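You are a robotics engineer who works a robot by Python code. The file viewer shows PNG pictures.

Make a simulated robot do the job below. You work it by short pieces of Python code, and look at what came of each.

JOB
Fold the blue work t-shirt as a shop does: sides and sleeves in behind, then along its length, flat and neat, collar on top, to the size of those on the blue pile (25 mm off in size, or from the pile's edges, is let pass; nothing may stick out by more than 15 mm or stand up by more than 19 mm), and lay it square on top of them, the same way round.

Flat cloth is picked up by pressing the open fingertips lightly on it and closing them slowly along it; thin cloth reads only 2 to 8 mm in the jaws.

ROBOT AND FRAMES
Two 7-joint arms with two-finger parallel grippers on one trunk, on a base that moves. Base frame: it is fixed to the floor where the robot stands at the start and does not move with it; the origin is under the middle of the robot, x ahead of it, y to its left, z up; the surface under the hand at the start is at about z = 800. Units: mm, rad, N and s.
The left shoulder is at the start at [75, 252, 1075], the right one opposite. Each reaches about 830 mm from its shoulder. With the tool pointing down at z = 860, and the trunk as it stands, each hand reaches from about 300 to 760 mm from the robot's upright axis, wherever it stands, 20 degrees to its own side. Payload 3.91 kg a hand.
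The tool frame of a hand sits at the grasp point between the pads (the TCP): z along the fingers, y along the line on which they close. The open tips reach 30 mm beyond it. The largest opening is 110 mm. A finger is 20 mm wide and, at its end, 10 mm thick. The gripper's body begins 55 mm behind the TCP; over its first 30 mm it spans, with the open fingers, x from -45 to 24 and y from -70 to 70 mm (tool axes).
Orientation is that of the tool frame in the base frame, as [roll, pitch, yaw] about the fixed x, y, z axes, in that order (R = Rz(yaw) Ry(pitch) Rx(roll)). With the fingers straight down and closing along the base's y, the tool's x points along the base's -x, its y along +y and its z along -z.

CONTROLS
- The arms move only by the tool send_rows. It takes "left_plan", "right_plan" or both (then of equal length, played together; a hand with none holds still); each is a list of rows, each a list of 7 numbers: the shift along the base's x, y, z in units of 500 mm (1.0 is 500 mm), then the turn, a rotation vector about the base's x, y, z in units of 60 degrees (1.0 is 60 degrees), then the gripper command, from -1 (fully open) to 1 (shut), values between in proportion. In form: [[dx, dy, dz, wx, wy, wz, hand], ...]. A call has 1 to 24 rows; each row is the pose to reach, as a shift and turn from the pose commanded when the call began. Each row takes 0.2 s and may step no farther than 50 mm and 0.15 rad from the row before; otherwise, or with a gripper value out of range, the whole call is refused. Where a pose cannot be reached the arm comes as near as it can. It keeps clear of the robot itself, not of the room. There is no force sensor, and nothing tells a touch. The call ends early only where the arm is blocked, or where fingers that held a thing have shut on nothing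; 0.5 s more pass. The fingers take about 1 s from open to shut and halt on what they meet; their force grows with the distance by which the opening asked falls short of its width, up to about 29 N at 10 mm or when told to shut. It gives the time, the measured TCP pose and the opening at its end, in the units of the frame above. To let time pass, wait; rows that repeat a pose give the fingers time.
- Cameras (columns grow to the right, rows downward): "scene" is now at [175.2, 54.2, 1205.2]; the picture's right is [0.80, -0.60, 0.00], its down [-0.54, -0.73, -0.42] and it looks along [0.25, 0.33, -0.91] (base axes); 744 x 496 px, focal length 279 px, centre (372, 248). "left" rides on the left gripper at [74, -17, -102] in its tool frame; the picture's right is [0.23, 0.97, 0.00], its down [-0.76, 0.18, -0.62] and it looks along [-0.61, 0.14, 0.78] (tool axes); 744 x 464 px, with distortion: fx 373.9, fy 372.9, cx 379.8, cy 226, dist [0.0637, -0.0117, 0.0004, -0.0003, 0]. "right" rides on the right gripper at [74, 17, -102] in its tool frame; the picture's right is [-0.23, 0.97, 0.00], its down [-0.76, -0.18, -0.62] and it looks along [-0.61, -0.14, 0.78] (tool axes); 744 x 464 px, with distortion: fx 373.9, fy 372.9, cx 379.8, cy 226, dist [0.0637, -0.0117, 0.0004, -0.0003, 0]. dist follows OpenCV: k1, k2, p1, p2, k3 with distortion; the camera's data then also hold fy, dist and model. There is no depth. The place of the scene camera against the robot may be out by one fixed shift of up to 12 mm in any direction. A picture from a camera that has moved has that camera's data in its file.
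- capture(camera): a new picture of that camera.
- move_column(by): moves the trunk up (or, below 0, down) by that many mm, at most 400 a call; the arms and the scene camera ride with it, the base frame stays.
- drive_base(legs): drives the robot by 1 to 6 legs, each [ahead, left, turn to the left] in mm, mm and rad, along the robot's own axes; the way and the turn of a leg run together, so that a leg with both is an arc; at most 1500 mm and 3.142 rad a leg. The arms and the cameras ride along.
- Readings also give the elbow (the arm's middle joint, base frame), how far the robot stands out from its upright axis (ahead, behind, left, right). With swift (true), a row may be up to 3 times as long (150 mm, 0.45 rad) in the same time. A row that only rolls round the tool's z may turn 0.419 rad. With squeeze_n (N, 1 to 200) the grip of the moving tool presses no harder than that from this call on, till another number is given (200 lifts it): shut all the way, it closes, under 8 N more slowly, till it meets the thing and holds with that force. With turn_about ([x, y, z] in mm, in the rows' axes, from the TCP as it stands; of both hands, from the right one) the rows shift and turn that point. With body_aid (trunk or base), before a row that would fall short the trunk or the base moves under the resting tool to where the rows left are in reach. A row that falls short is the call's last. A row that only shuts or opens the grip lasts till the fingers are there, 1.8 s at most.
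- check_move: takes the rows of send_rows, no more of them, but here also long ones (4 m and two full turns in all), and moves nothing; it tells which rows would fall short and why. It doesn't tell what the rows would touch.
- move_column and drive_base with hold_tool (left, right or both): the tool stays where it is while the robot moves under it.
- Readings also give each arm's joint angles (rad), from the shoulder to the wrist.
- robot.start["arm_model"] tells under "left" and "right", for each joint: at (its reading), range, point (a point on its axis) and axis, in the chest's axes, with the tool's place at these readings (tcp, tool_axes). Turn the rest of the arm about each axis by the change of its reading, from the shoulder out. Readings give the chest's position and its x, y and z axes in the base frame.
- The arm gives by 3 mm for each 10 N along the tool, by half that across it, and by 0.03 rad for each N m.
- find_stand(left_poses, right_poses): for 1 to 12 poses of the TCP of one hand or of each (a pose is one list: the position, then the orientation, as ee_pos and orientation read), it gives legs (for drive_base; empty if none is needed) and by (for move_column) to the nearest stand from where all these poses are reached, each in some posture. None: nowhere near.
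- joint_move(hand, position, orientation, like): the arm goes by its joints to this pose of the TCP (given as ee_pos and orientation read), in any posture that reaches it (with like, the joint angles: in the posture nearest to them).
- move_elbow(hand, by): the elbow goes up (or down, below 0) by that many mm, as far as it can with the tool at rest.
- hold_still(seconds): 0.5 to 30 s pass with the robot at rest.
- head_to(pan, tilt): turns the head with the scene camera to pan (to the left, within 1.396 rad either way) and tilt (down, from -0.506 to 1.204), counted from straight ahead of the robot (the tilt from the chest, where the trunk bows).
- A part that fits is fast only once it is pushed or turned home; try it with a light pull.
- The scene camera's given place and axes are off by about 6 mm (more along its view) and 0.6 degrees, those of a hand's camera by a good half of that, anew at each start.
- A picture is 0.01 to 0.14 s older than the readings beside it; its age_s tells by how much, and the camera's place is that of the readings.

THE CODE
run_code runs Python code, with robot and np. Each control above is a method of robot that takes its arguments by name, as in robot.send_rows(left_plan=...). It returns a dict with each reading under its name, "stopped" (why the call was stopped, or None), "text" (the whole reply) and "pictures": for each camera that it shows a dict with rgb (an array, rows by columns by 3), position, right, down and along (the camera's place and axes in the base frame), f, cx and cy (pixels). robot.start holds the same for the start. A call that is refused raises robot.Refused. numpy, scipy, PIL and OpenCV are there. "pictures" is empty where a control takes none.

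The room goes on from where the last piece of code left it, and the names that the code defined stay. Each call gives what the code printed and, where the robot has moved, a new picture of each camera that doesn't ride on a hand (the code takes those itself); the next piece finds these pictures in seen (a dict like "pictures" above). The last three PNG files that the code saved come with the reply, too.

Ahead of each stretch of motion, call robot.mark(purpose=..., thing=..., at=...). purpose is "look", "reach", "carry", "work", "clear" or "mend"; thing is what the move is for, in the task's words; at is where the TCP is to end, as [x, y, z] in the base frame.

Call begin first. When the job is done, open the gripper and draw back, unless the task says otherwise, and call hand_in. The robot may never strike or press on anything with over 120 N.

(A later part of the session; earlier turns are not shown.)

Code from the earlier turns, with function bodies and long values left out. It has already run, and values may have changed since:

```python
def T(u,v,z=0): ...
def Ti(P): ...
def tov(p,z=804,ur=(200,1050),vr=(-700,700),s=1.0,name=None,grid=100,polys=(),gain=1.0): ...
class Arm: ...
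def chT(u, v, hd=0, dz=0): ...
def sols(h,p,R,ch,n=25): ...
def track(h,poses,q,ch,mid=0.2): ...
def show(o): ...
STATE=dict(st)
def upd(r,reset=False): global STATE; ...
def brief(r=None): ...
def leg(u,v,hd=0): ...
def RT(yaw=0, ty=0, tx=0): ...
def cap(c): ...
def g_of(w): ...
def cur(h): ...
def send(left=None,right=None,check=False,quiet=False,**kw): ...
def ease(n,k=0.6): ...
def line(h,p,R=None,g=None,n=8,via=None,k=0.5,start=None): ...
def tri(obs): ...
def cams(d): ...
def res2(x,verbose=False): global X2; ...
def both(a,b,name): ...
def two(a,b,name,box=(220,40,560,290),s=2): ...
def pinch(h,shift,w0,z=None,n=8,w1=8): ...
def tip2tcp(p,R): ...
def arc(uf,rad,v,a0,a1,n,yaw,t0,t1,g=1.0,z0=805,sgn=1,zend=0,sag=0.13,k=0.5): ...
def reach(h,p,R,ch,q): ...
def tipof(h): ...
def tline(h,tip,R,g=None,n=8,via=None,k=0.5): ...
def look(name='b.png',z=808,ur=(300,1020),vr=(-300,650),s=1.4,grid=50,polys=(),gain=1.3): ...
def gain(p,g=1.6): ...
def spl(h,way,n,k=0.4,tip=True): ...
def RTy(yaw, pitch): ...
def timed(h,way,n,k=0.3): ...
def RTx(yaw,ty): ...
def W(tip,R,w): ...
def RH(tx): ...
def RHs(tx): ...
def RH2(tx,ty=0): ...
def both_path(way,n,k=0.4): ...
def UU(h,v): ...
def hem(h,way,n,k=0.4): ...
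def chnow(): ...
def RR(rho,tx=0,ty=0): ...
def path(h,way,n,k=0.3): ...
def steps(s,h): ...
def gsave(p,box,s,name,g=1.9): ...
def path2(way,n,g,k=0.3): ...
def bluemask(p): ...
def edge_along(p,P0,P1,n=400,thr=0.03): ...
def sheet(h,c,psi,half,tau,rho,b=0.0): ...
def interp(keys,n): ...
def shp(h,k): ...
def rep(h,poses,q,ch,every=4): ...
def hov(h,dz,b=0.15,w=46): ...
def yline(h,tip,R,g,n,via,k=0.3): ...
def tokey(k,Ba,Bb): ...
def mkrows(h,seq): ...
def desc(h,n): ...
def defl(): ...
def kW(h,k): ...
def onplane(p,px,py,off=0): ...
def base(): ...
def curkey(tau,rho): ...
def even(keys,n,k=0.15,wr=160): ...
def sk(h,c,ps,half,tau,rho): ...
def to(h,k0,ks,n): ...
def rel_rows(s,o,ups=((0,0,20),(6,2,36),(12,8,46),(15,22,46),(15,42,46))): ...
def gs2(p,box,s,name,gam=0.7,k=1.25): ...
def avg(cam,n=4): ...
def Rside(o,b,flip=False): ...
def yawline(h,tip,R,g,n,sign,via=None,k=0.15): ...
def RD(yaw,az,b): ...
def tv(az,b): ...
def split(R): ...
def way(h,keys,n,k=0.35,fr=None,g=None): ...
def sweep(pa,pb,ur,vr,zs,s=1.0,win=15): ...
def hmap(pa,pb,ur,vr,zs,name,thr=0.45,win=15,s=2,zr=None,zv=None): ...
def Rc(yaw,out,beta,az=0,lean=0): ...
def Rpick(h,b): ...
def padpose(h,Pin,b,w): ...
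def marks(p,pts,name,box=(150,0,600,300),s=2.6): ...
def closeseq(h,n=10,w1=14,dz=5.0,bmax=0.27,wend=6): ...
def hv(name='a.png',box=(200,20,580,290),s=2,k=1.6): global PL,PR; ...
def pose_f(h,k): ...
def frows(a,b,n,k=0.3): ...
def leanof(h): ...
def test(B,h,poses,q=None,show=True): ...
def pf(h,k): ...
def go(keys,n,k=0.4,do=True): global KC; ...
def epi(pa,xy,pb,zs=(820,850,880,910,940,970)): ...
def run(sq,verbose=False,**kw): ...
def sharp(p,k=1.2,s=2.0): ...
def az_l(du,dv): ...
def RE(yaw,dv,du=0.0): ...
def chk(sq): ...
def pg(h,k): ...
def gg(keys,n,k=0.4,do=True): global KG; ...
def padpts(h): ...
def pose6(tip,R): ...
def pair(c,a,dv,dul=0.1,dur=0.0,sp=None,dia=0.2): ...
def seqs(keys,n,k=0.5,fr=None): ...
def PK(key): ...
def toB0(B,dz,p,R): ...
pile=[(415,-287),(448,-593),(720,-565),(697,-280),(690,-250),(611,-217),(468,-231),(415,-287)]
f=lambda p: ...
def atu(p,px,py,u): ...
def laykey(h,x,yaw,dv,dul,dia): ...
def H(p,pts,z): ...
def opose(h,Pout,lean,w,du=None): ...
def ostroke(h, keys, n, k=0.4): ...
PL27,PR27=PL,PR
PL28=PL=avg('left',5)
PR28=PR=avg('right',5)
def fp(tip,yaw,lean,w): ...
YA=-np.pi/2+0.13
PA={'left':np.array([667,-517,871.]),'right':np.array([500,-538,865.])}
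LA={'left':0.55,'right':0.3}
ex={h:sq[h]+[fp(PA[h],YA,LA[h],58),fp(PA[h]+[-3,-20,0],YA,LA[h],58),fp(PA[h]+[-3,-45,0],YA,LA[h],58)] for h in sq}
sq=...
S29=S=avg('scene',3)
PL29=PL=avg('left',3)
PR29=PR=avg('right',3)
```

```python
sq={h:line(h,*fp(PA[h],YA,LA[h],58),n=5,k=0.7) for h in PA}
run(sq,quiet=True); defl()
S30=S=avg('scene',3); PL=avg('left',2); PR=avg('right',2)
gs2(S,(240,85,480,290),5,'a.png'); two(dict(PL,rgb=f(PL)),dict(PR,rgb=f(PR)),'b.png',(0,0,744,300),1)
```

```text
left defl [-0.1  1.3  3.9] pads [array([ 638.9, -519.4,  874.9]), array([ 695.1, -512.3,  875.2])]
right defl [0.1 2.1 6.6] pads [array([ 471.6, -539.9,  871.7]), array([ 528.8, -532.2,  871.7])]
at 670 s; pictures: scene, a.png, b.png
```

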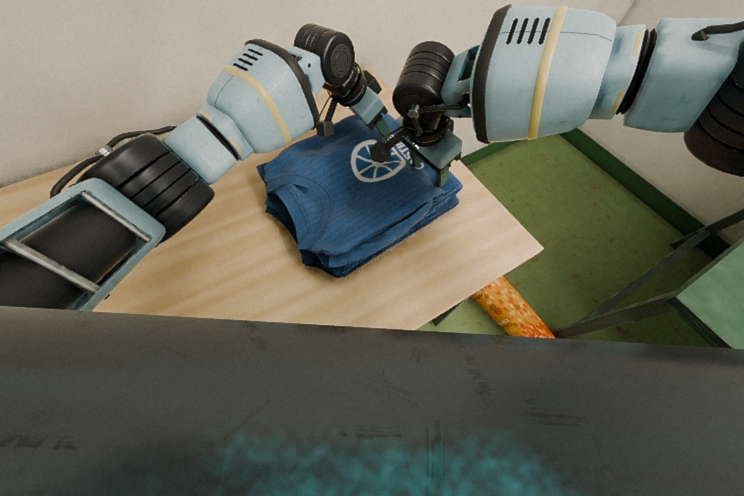

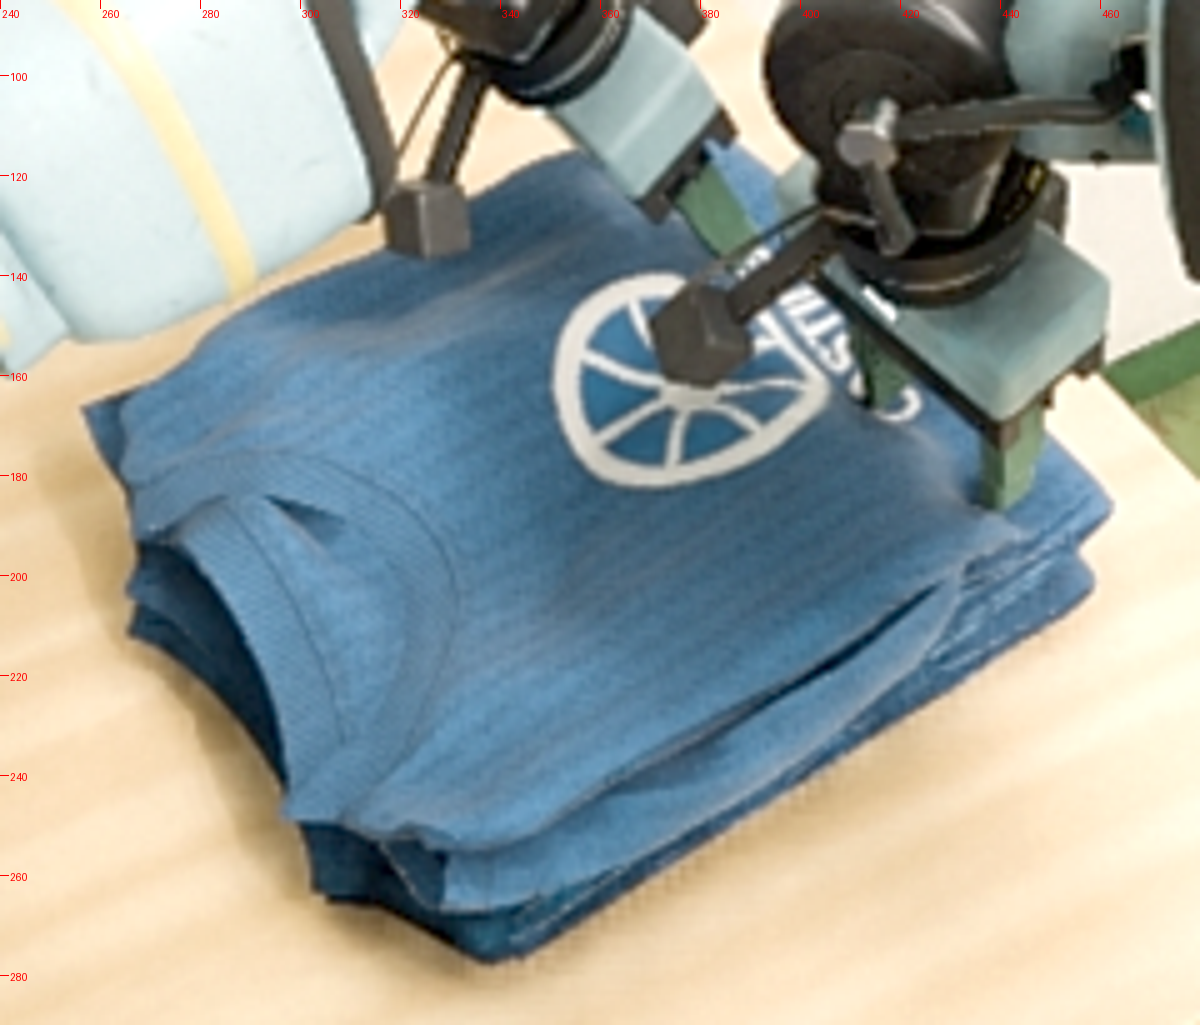

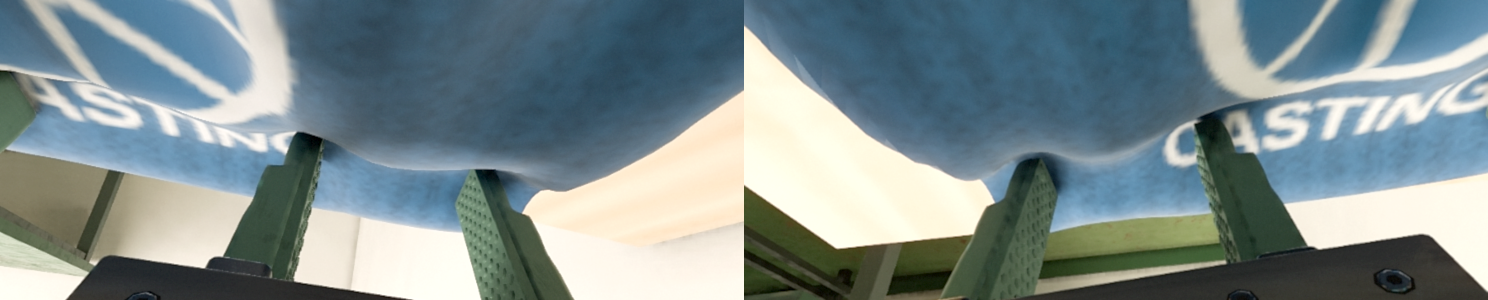

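```python
PA['left'][2]=873.3; PA['right'][2]=870.0
def slide(h,d0,d1,n):
    return [fp(PA[h]+np.array([-0.08,-1,0])*(d0+(d1-d0)*s),YA,LA[h],58) for s in ease(n,0.4)]
sq={'left':[fp(PA['left'],YA,LA['left'],58)]+slide('left',0,20,5),'right':[fp(PA['right'],YA,LA['right'],58)]+slide('right',0,15,5)}
run(sq,quiet=True); defl()
S31=S=avg('scene',3); PL=avg('left',2); PR=avg('right',2)
gs2(S,(240,85,480,290),5,'a.png'); two(dict(PL,rgb=f(PL)),dict(PR,rgb=f(PR)),'b.png',(0,0,744,300),1)
```

```text
left defl [0.2 1.8 2. ] pads [array([ 637.5, -538.8,  875.2]), array([ 693.7, -531.6,  875.4])]
right defl [0.7 3.8 2.8] pads [array([ 471. , -552.9,  872.7]), array([ 528.2, -545.4,  872.9])]
at 676 s; pictures: scene, a.png, b.png
```

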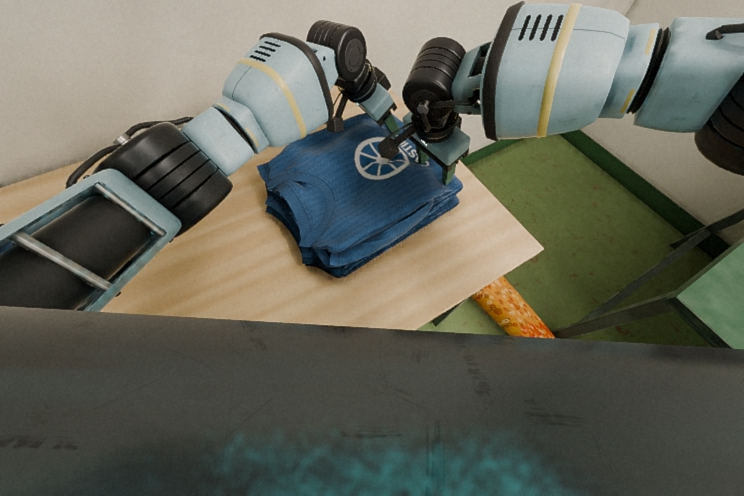

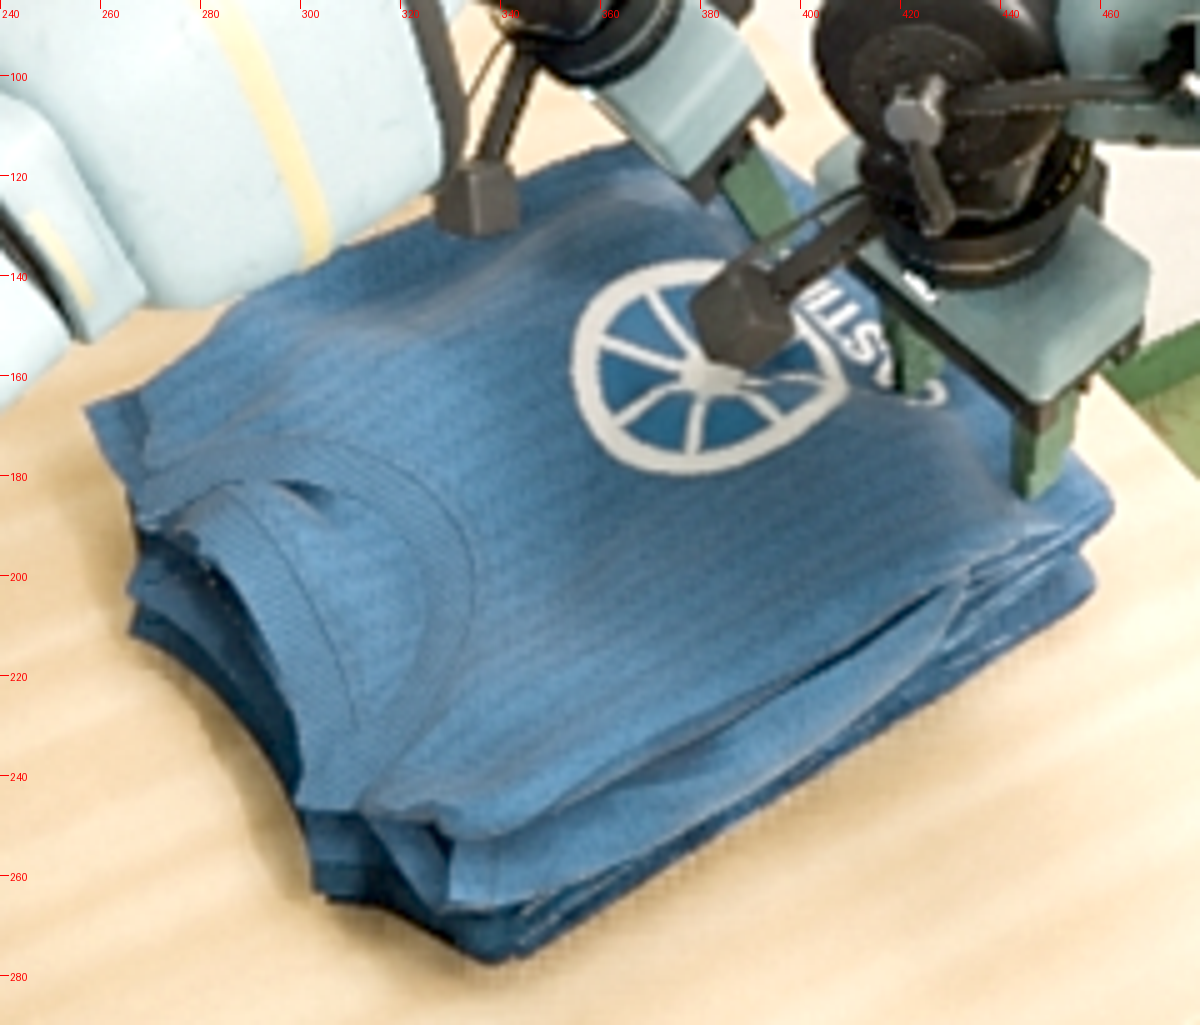

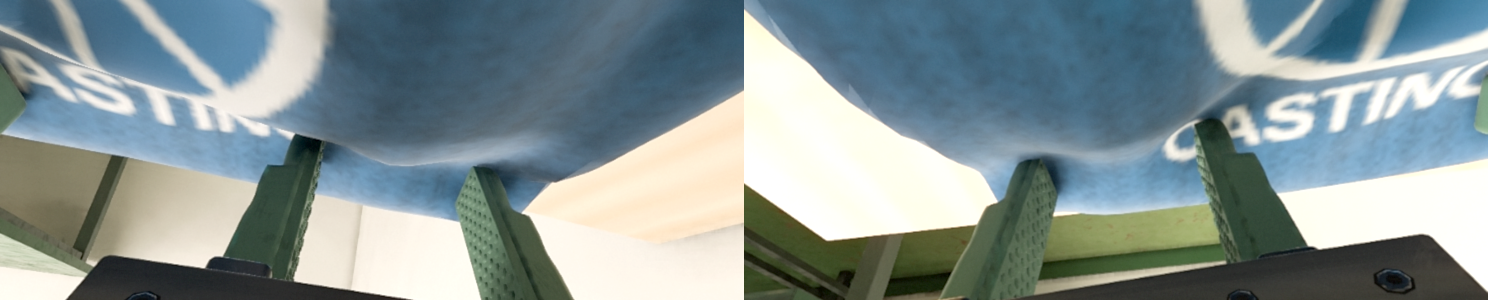

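```python
def epin(Pin,azo,beta,lean,w,yaw):
    o=np.array([np.cos(azo),np.sin(azo),0]); R=Rc(yaw,o,beta,0.0,lean); y=R[:,1]*np.sign(R[:,1]@o); return W(np.array(Pin,float)+y*w/2,R,w)
up={h:line(h,cur(h)[0]+[0,10,70],n=1) for h in PA}
for B in [base(),(72,-117,-0.82),(76,-130,-0.75)]:
  for skew,ln,ul in [(0.1,0.3,660),(0.1,0.5,655),(-0.15,0.45,655),(-0.35,0.45,660),(-0.35,0.6,660),(-0.55,0.5,665)]:
    L=[epin((ul,-524,871+dz),-np.pi/2+skew,b,ln,w,skew) for dz,b,w in((50,0.0,46),(0,0.17,46),(0,0.25,12))]+[epin((ul-3,-567,885),-np.pi/2+skew,-0.25,ln,8,skew)]
    Rr=[epin((495,-554,868+dz),-np.pi/2+0.1,b,0.35,w,0.1) for dz,b,w in((50,0.0,46),(0,0.17,46),(0,0.25,12))]+[epin((492,-589,882),-np.pi/2+0.1,-0.1,0.35,8,0.1)]
    sq={'left':up['left']+[(*toB0(B,0,p,R),g) for p,R,g in L],'right':up['right']+[(*toB0(B,0,p,R),g) for p,R,g in Rr]}
    print(np.round(B,2),skew,ln,ul,chk(sq)[:140])
```

```text
[  78.53 -136.45   -0.58] 0.1 0.3 660 left hand would fall short: row 2, 3, 4, 5 (row 2: the arm would meet the robot's body; short by 13.0 mm and 0.471 rad; the last pose is in 
[  78.53 -136.45   -0.58] 0.1 0.5 655 left hand would fall short: row 2, 3, 4, 5 (row 2: the arm would meet the robot's body; short by 10.0 mm and 0.314 rad; the last pose is in 
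[  78.53 -136.45   -0.58] -0.15 0.45 655 left hand would fall short: row 2, 3, 4, 5 (row 2: the arm would meet the robot's body; short by 4.0 mm and 0.122 rad; the last pose is in r
[  78.53 -136.45   -0.58] -0.35 0.45 660 left hand would fall short: row 3, 4, 5 (row 3: the arm would meet the robot's body; short by 46.0 mm and 0.14 rad; another posture of the a
[  78.53 -136.45   -0.58] -0.35 0.6 660 left hand would fall short: row 3, 4 (row 3: the arm would meet the robot's body; short by 17.0 mm and 0.052 rad; the last pose is in reach 
[  78.53 -136.45   -0.58] -0.55 0.5 665 every row is in reach
[  72.   -117.     -0.82] 0.1 0.3 660 left hand would fall short: row 3, 4, 5 (row 3: the arm is stretched; short by 54.0 mm and 0.192 rad; another posture of the arm reaches the
[  72.   -117.     -0.82] 0.1 0.5 655 left hand would fall short: row 3, 4, 5 (row 3: the arm is stretched; short by 34.0 mm and 0.122 rad; another posture of the arm reaches the
[  72.   -117.     -0.82] -0.15 0.45 655 right hand would fall short: row 3, 4, 5 (row 3: joint 7 at its end (1 is at the shoulder); short by 54.0 mm and 0.192 rad; another posture 
[  72.   -117.     -0.82] -0.35 0.45 660 right hand would fall short: row 3, 4, 5 (row 3: joint 7 at its end (1 is at the shoulder); short by 54.0 mm and 0.192 rad; another posture 
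[  72.   -117.     -0.82] -0.35 0.6 660 right hand would fall short: row 3, 4, 5 (row 3: joint 7 at its end (1 is at the shoulder); short by 54.0 mm and 0.192 rad; another posture 
[  72.   -117.     -0.82] -0.55 0.5 665 right hand would fall short: row 3, 4, 5 (row 3: joint 7 at its end (1 is at the shoulder); short by 54.0 mm and 0.192 rad; another posture 
[  76.   -130.     -0.75] 0.1 0.3 660 left hand would fall short: row 2, 3, 4, 5 (row 2: the arm is stretched; short by 4.0 mm and 0.087 rad; another posture of the arm reaches t
[  76.   -130.     -0.75] 0.1 0.5 655 left hand would fall short: row 3, 4, 5 (row 3: the arm is stretched; short by 42.0 mm and 0.157 rad; another posture of the arm reaches the
[  76.   -130.     -0.75] -0.15 0.45 655 left hand would fall short: row 3, 4 (row 3: the arm is stretched; short by 7.0 mm and 0.017 rad; another posture of the arm reaches the las
[  76.   -130.     -0.75] -0.35 0.45 660 right hand would fall short: row 3, 4, 5 (row 3: joint 7 at its end (1 is at the shoulder); short by 33.0 mm and 0.122 rad; another posture 
[  76.   -130.     -0.75] -0.35 0.6 660 right hand would fall short: row 3, 4, 5 (row 3: joint 7 at its end (1 is at the shoulder); short by 33.0 mm and 0.122 rad; another posture 
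[  76.   -130.     -0.75] -0.55 0.5 665 right hand would fall short: row 3, 4, 5 (row 3: joint 7 at its end (1 is at the shoulder); short by 33.0 mm and 0.122 rad; another posture
at 681 s; pictures: scene
```

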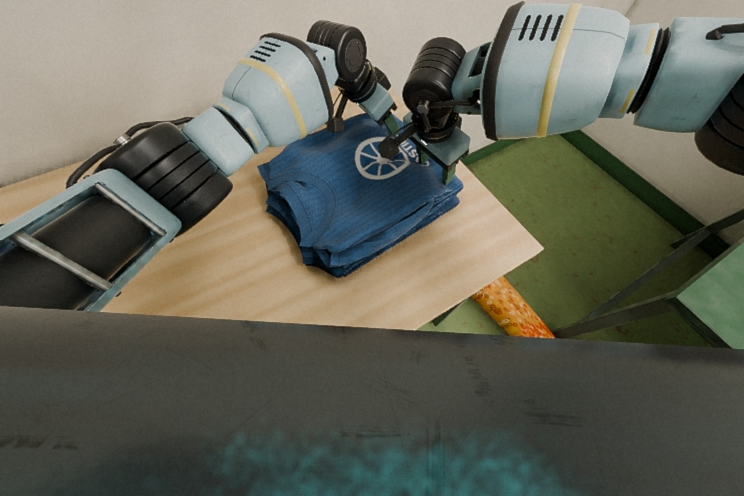

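```python
YE=-np.pi+0.11; AZO=-np.pi/2+0.11
a,R,g=epin((596,-535,915),AZO,0.05,0.35,52,YE); t0,y0=split(R); dd=np.cross(t0,[0,0,-1.]); az,b=az_l(*dd[:2])
sq={'left':way('left',[([664,-520,935],YA,YA,0.52),([625,-300,985],YA-0.04,YA,0.2)],17,k=0.55,fr=[0.25,1]),
    'right':way('right',[([505,-548,928],YA-0.35,YA+0.2,0.28),(a+30*R[:,2],YE,az,b)],17,k=0.55,g=g,fr=[0.25,1])}
print({h:steps(sq[h],h) for h in sq})
ex={'left':sq['left']+[sq['left'][-1]]*3,'right':sq['right']+[epin((596,-535,869),AZO,0.17,0.35,52,YE),epin((596,-535,869),AZO,0.25,0.35,10,YE),epin((598,-590,880),AZO,-0.1,0.35,8,YE)]}
t=chk(ex); print(t)
if 'every' in t:
    robot.mark(purpose='reach',thing='fold end of the blue t-shirt, to draw it to the end of the pile',at=[float(x) for x in T(*epin((596,-535,869),AZO,0.17,0.35,52,YE)[0])])
    run(sq)
    S32=S=avg('scene',5); PL32=PL=avg('left',3); PR32=PR=avg('right',3)
    gs2(S,(240,85,480,290),5,'a.png'); gs2(PL,(0,0,744,320),1.8,'b.png'); gs2(PR,(100,0,744,340),2,'c.png')
```

```text
{'left': array([23.876,  0.035]), 'right': array([14.825,  0.135])}
every row is in reach
t 688.1 stopped None base [  78.5 -136.5] -0.582 chest [133.5, -136.3, 1182.3]
  left [ 624.  -293.4 1014.7] rot [-0.143 -0.173 -1.479] w 56.3 q [1.583, 0.581, -0.944, 1.709, 1.258, -1.798, 0.054] elb [ 583.   26. 1081.]
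  right [ 588.9 -562.   942.4] rot [ 0.526  0.099 -2.986] w 51.8 q [1.901, 0.297, -1.623, 1.094, -1.585, 1.122, 0.105] elb [ 220. -614. 1150.]
at 688 s; pictures: scene, a.png, b.png, c.png
```

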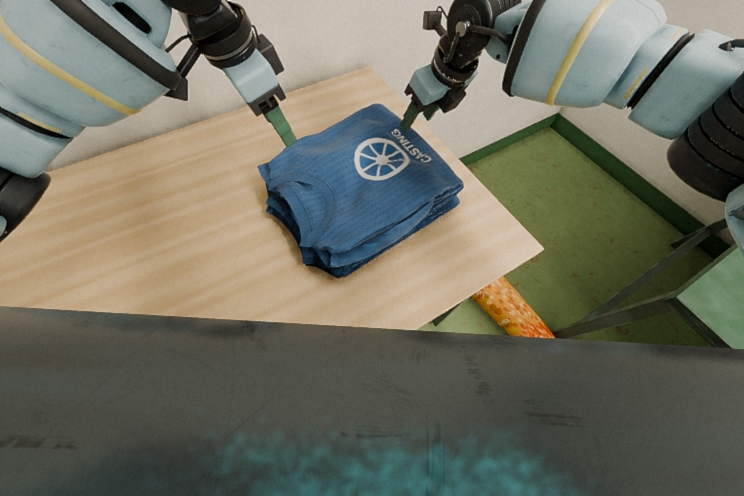

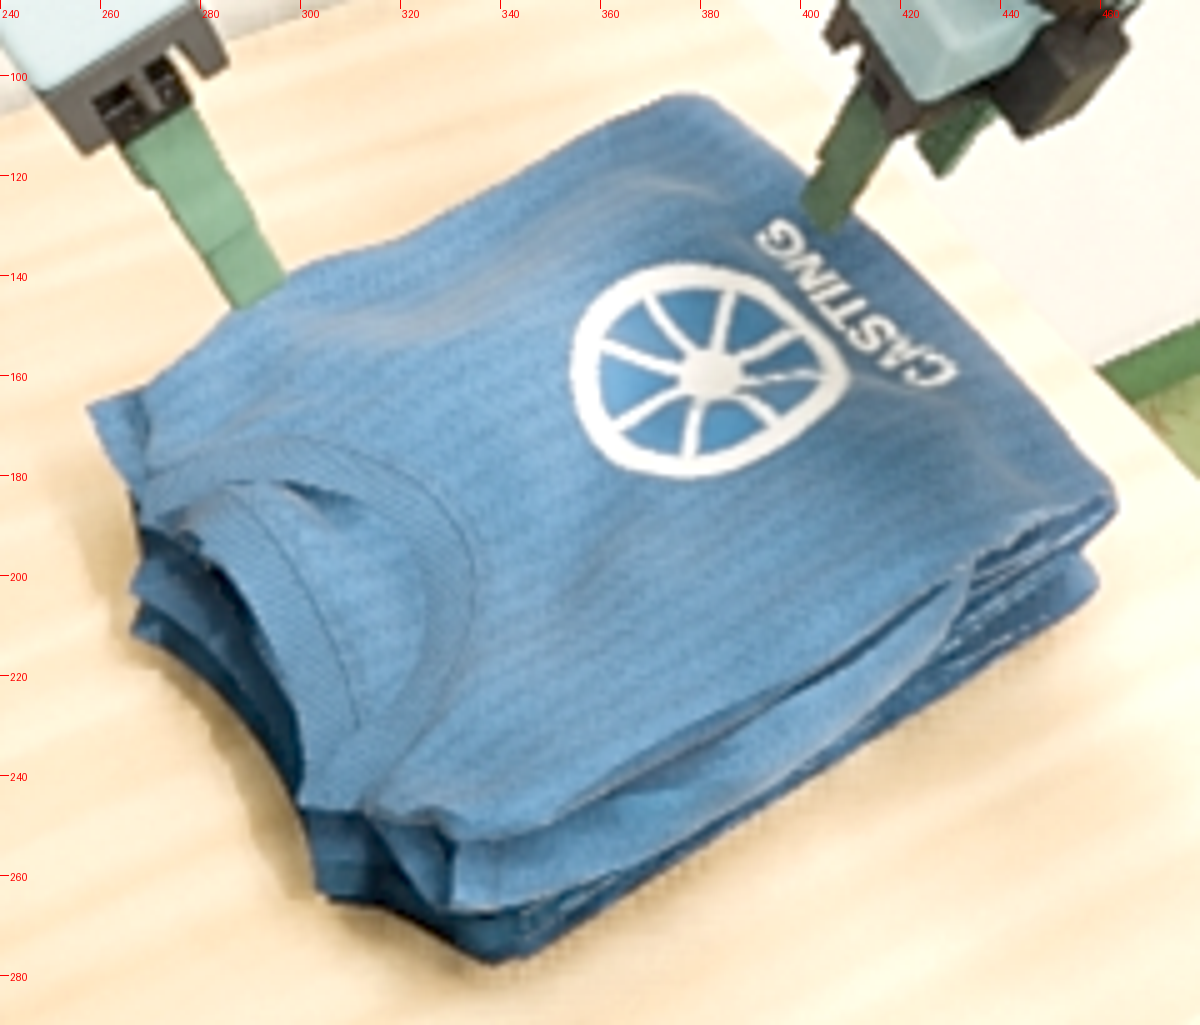

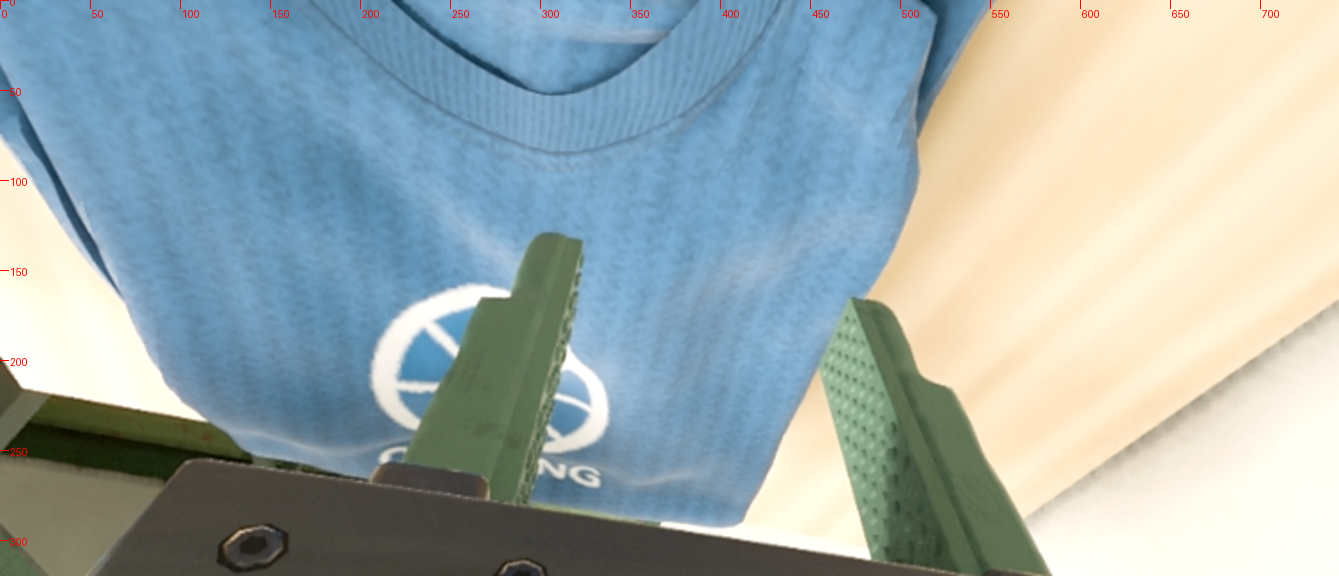

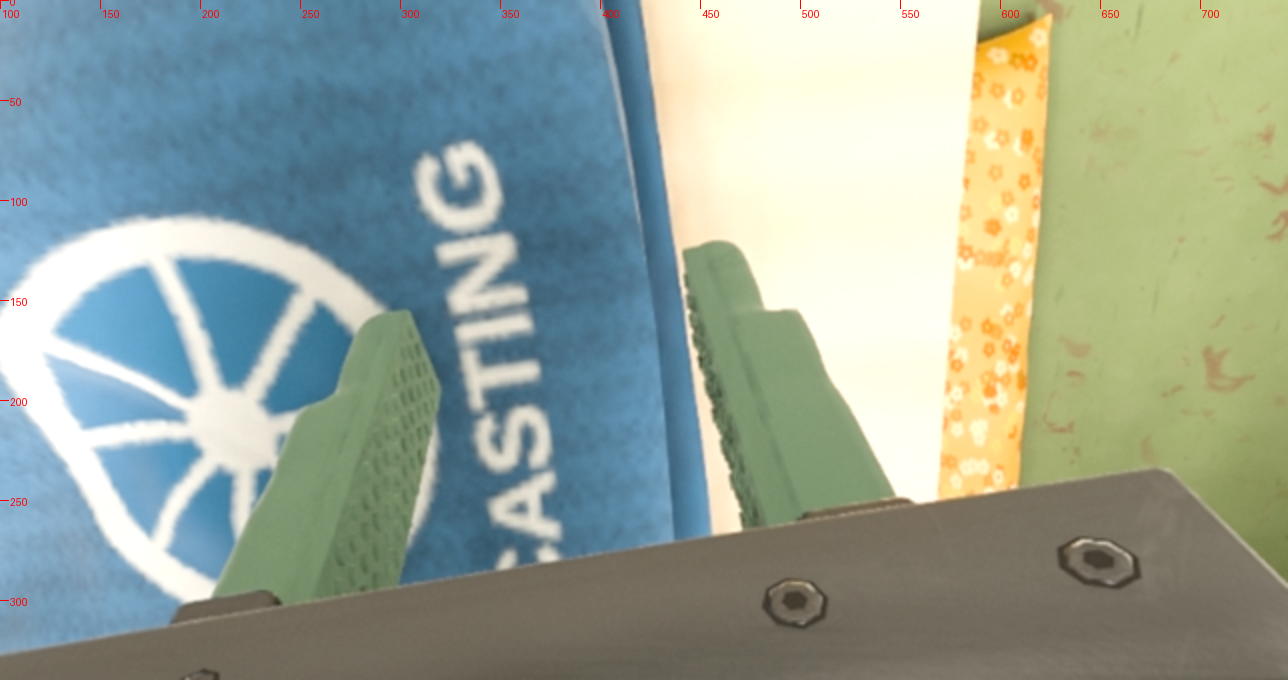

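```python
print(Ti(PR['position']).round(0))
for z in (850,865,880): print(z,'fold',H(PR,[(400,5),(415,100),(428,180),(437,265)],z),'pile',H(PR,[(420,5),(435,100),(448,190),(455,262)],z),'S fold',H(S,[(381,104),(410,127),(440,158),(463,184)],z))
print('G top',tri([(PR,335,72),(S,394,129),(PL,333,264)]),'logo',tri([(PR,214,215),(S,381,160)]))
print('tips',H(S,[(299,246),(268,190)],872),'hem corners',H(S,[(257,166),(329,266)],862))
```

```text
[ 624. -579. 1060.]
850 fold [(664, -567), (620, -572), (577, -576), (524, -579)] pile [(663, -577), (619, -582), (570, -587), (525, -590)] S fold [(753, -572), (650, -589), (536, -592), (454, -591)]
865 fold [(661, -568), (621, -572), (580, -577), (531, -579)] pile [(660, -577), (620, -582), (574, -587), (532, -589)] S fold [(735, -561), (636, -577), (526, -580), (446, -579)]
880 fold [(658, -569), (621, -573), (584, -577), (538, -579)] pile [(657, -577), (620, -582), (578, -586), (539, -588)] S fold [(718, -549), (621, -565), (515, -568), (439, -567)]
G top (array([ 636.6, -536. ,  876.2]), [array([-2.4, -0.4]), array([ 0.8, -0.1]), array([ 0.6, -0.6])]) logo (array([ 571.9, -461.4,  878.2]), [array([0.4, 0.2]), array([-0.1, -0. ])])
tips [(476, -238), (618, -235)] hem corners [(697, -238), (421, -267)]
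at 688 s; pictures: none, as the robot has not moved
```

```python
PF=np.array([600,-547,870.5])
sq=line('right',*epin(PF,AZO,0.14,0.35,40,YE),n=5,k=0.7)
run({'right':sq},quiet=True); defl()
PR=avg('right',2); gs2(PR,(200,40,560,300),3,'a.png')
```

```text
left defl [-0.1  0.7  0.1] pads [array([ 596.9, -301.8,  984.9]), array([ 653. , -296.9,  985.3])]
right defl [0.4 1.1 0.7] pads [array([ 600.3, -545.8,  871.3]), array([ 604.7, -585. ,  865.5])]
at 690 s; pictures: scene, a.png
```

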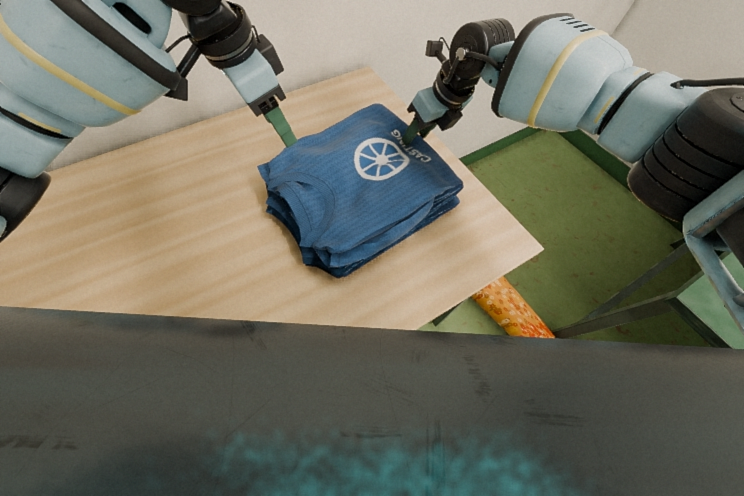

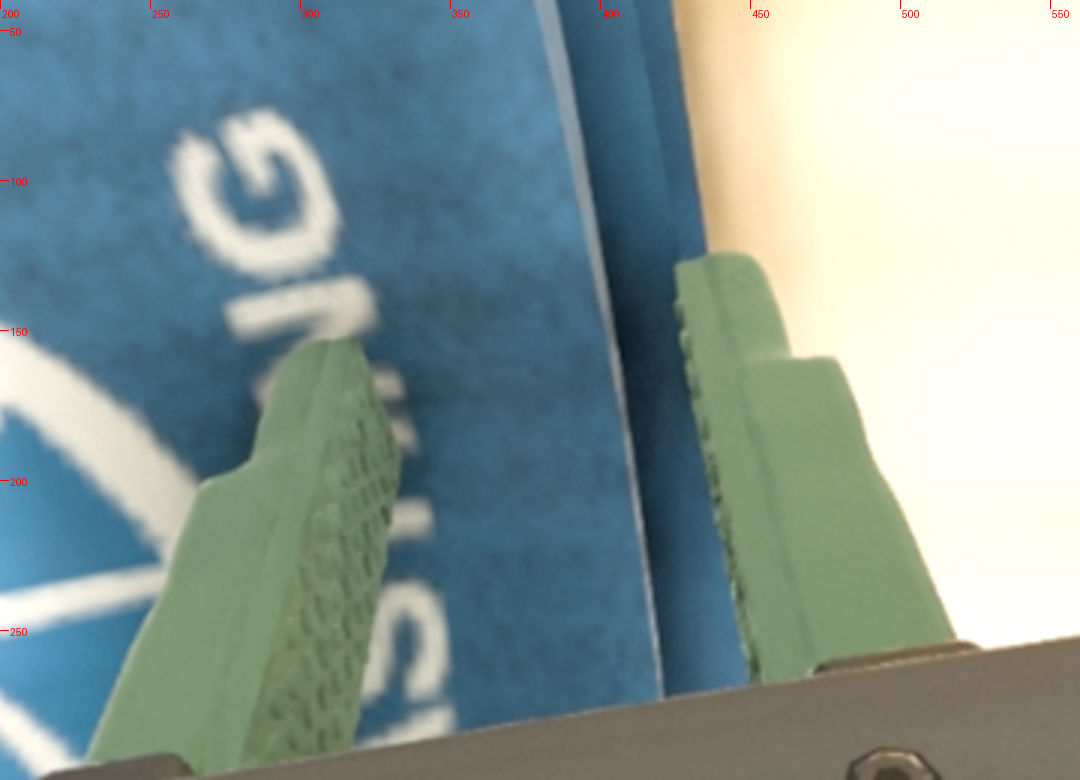

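```python
PF[2]=869.8
sq=[epin(PF,AZO,min(0.28,np.arcsin(5.8/w)),0.35,w,YE) for w in (36,31,26,21,16)]
a,R,g=epin(PF,AZO,0.28,0.35,10,YE); sq+=[(a,R,1.0),(a,R,1.0)]
run({'right':sq},quiet=True); defl(); print(STATE['right_grip_width'])
PR=avg('right',2); gs2(PR,(200,40,560,300),3,'a.png')
```

```text
left defl [-0.2  0.6 -0. ] pads [array([ 596.8, -301.9,  984.8]), array([ 652.9, -297. ,  985.2])]
right defl [-0.1  1.2  1. ] pads [array([ 599.9, -546.7,  870.5]), array([ 600.7, -554.4,  868.3])]
8.0
at 691 s; pictures: scene, a.png
```

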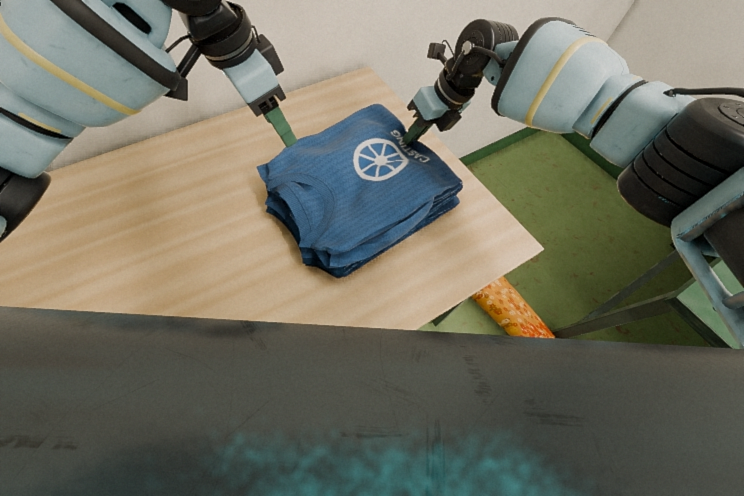

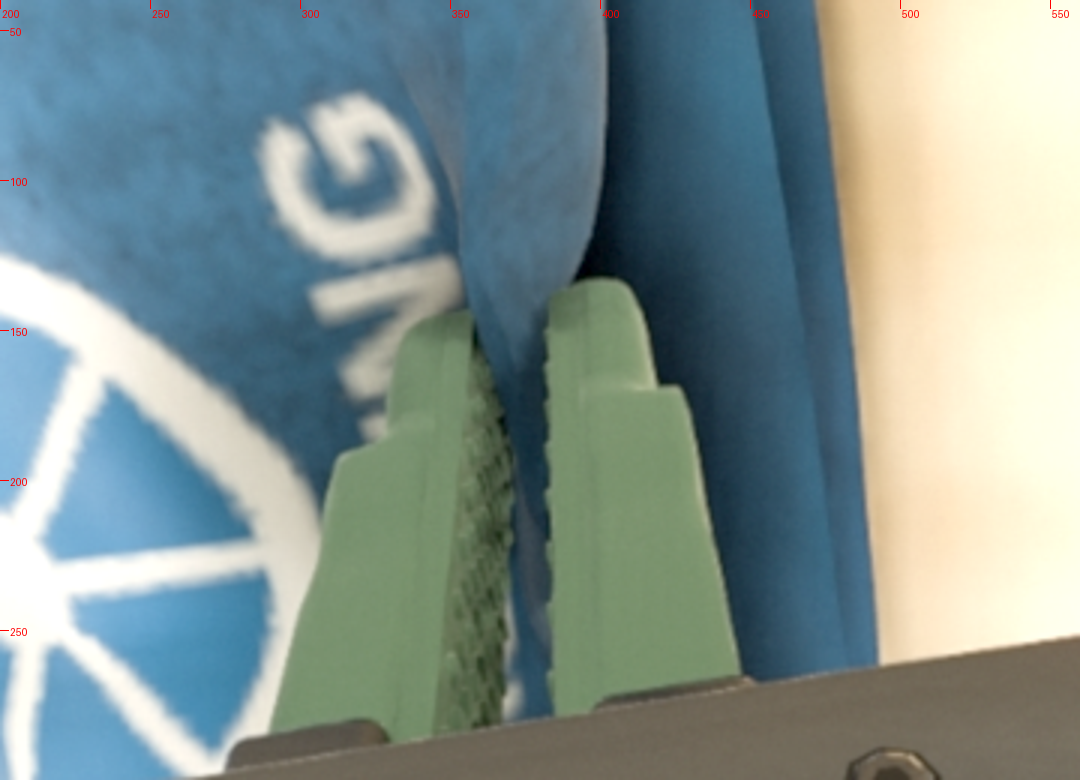

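```python
robot.mark(purpose='work',thing='draw the blue t-shirt along the pile by its fold',at=[float(x) for x in T(*epin(PF+[0,-35,12],AZO,0.4,0.35,10,YE)[0])])
a,R,g=epin(PF+[0,-35,14],AZO,0.42,0.35,10,YE); tp=a+30*R[:,2]
sq=tline('right',tp,R,1.0,n=7,via=tipof('right')+[0,-5,16],k=0.6)
run({'right':sq},quiet=True); defl(); print(STATE['right_grip_width'])
S33=S=avg('scene',4); gs2(S,(240,85,480,290),5,'a.png'); PL=avg('left',2); gs2(PL,(0,0,744,320),1.8,'b.png')
```

```text
left defl [-0.2  0.6  0.1] pads [array([ 596.8, -301.9,  984.9]), array([ 652.9, -297. ,  985.3])]
right defl [-0.   1.4  0.1] pads [array([ 600.2, -583.6,  882.5]), array([ 600.6, -586.8,  881.1])]
3.5
at 693 s; pictures: scene, a.png, b.png
```

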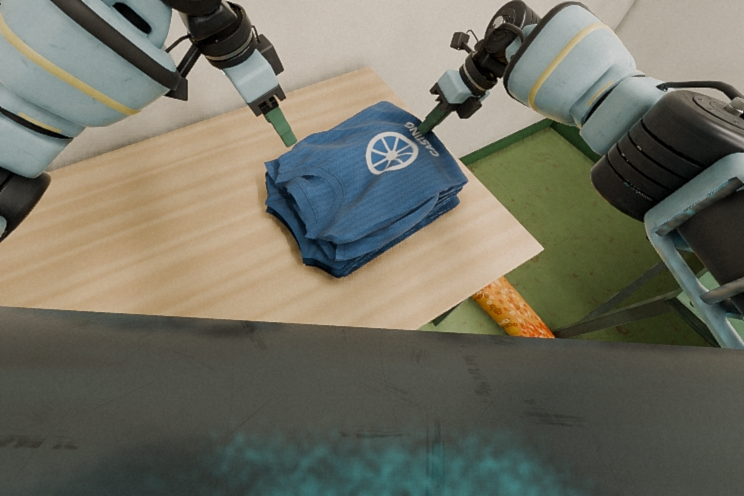

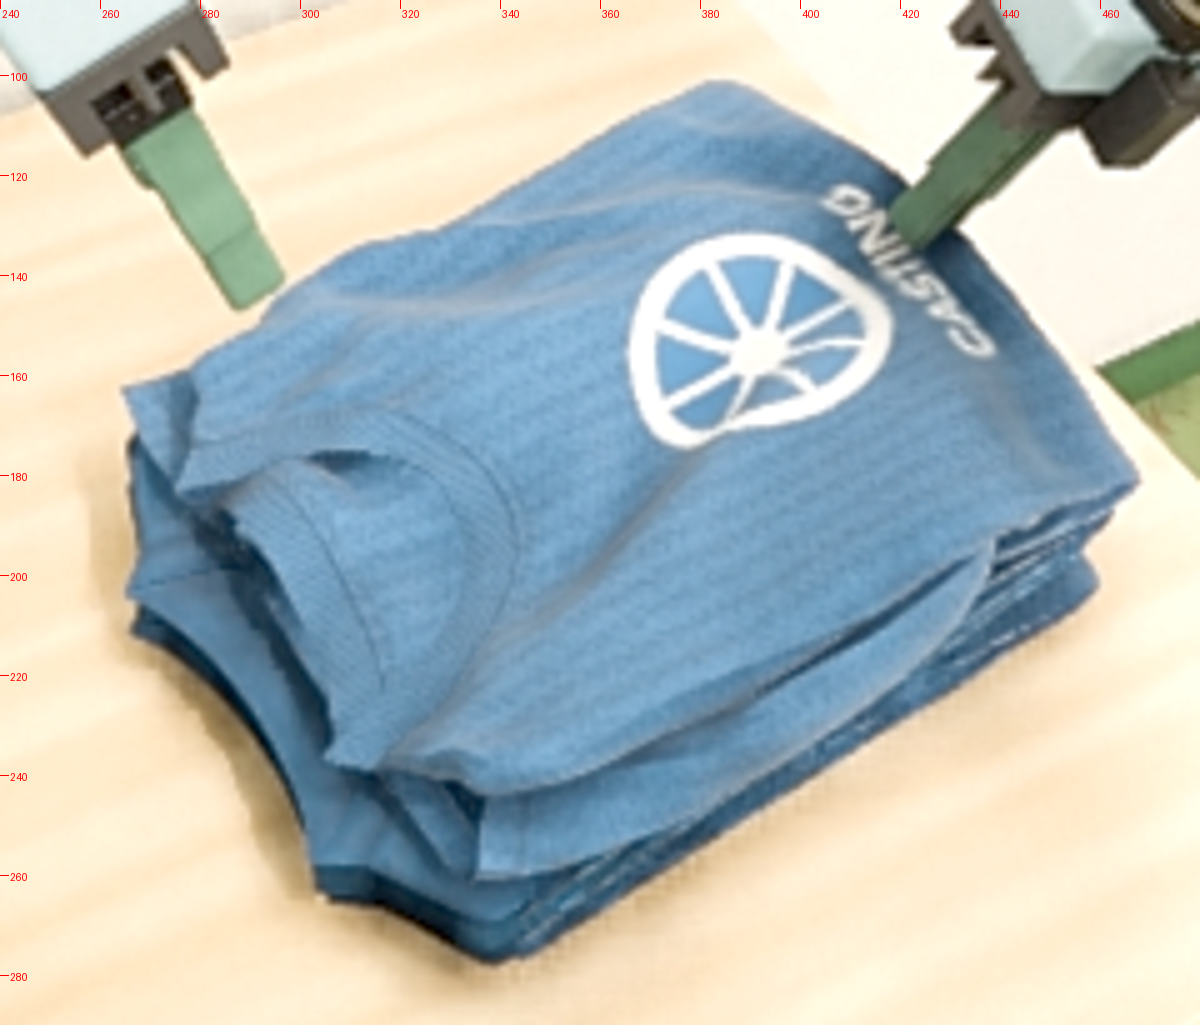

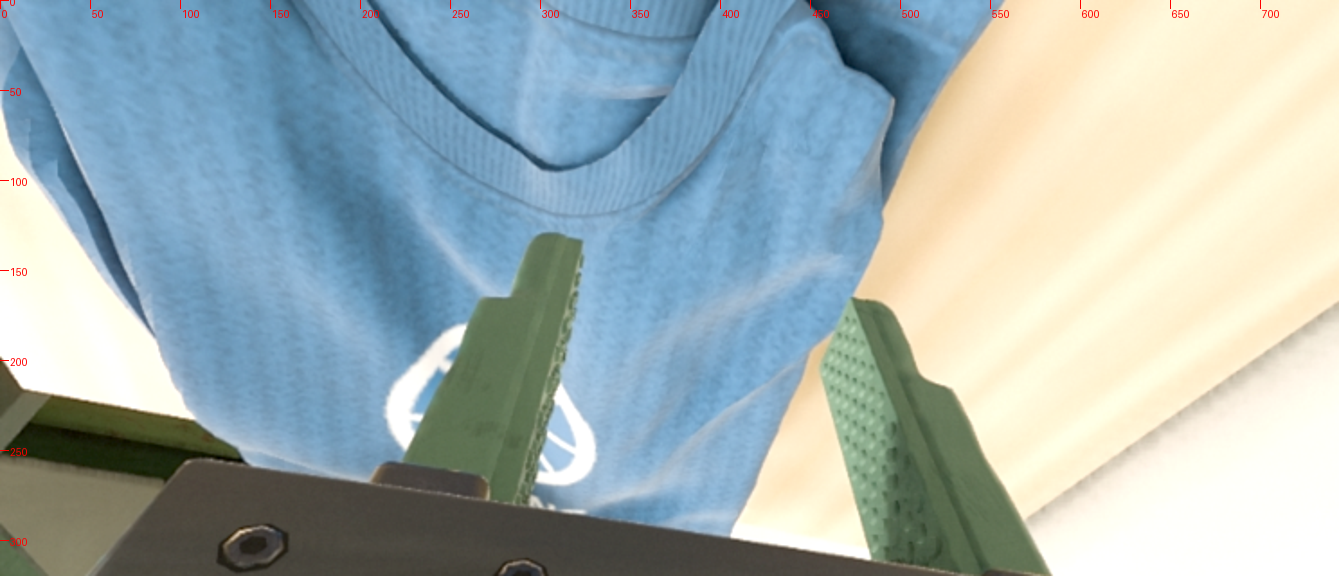

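```python
print('tips',H(S,[(305,236),(275,182)],872),'hem corners',H(S,[(264,162),(335,260)],862),'fold corners',H(S,[(384,101),(468,181)],875))
a,R,g=epin(PF+[0,-49,11],AZO,0.45,0.35,10,YE); tp=a+30*R[:,2]
run({'right':tline('right',tp,R,1.0,n=4,k=0.6)},quiet=True); defl(); print(STATE['right_grip_width'])
S34=S=avg('scene',4); gs2(S,(240,85,480,290),5,'a.png'); PR=avg('right',2); gs2(PR,(150,0,600,320),2.6,'b.png')
```

```text
tips [(489, -255), (630, -254)] hem corners [(701, -254), (426, -281)] fold corners [(730, -565), (442, -584)]
left defl [ 0.1  0.9 -0.1] pads [array([ 597. , -301.6,  984.7]), array([ 653.1, -296.7,  985.1])]
right defl [-0.7  3.8  0.8] pads [array([ 599.7, -595.1,  880.2]), array([ 600.1, -598.3,  878.7])]
3.5
at 695 s; pictures: scene, a.png, b.png
```

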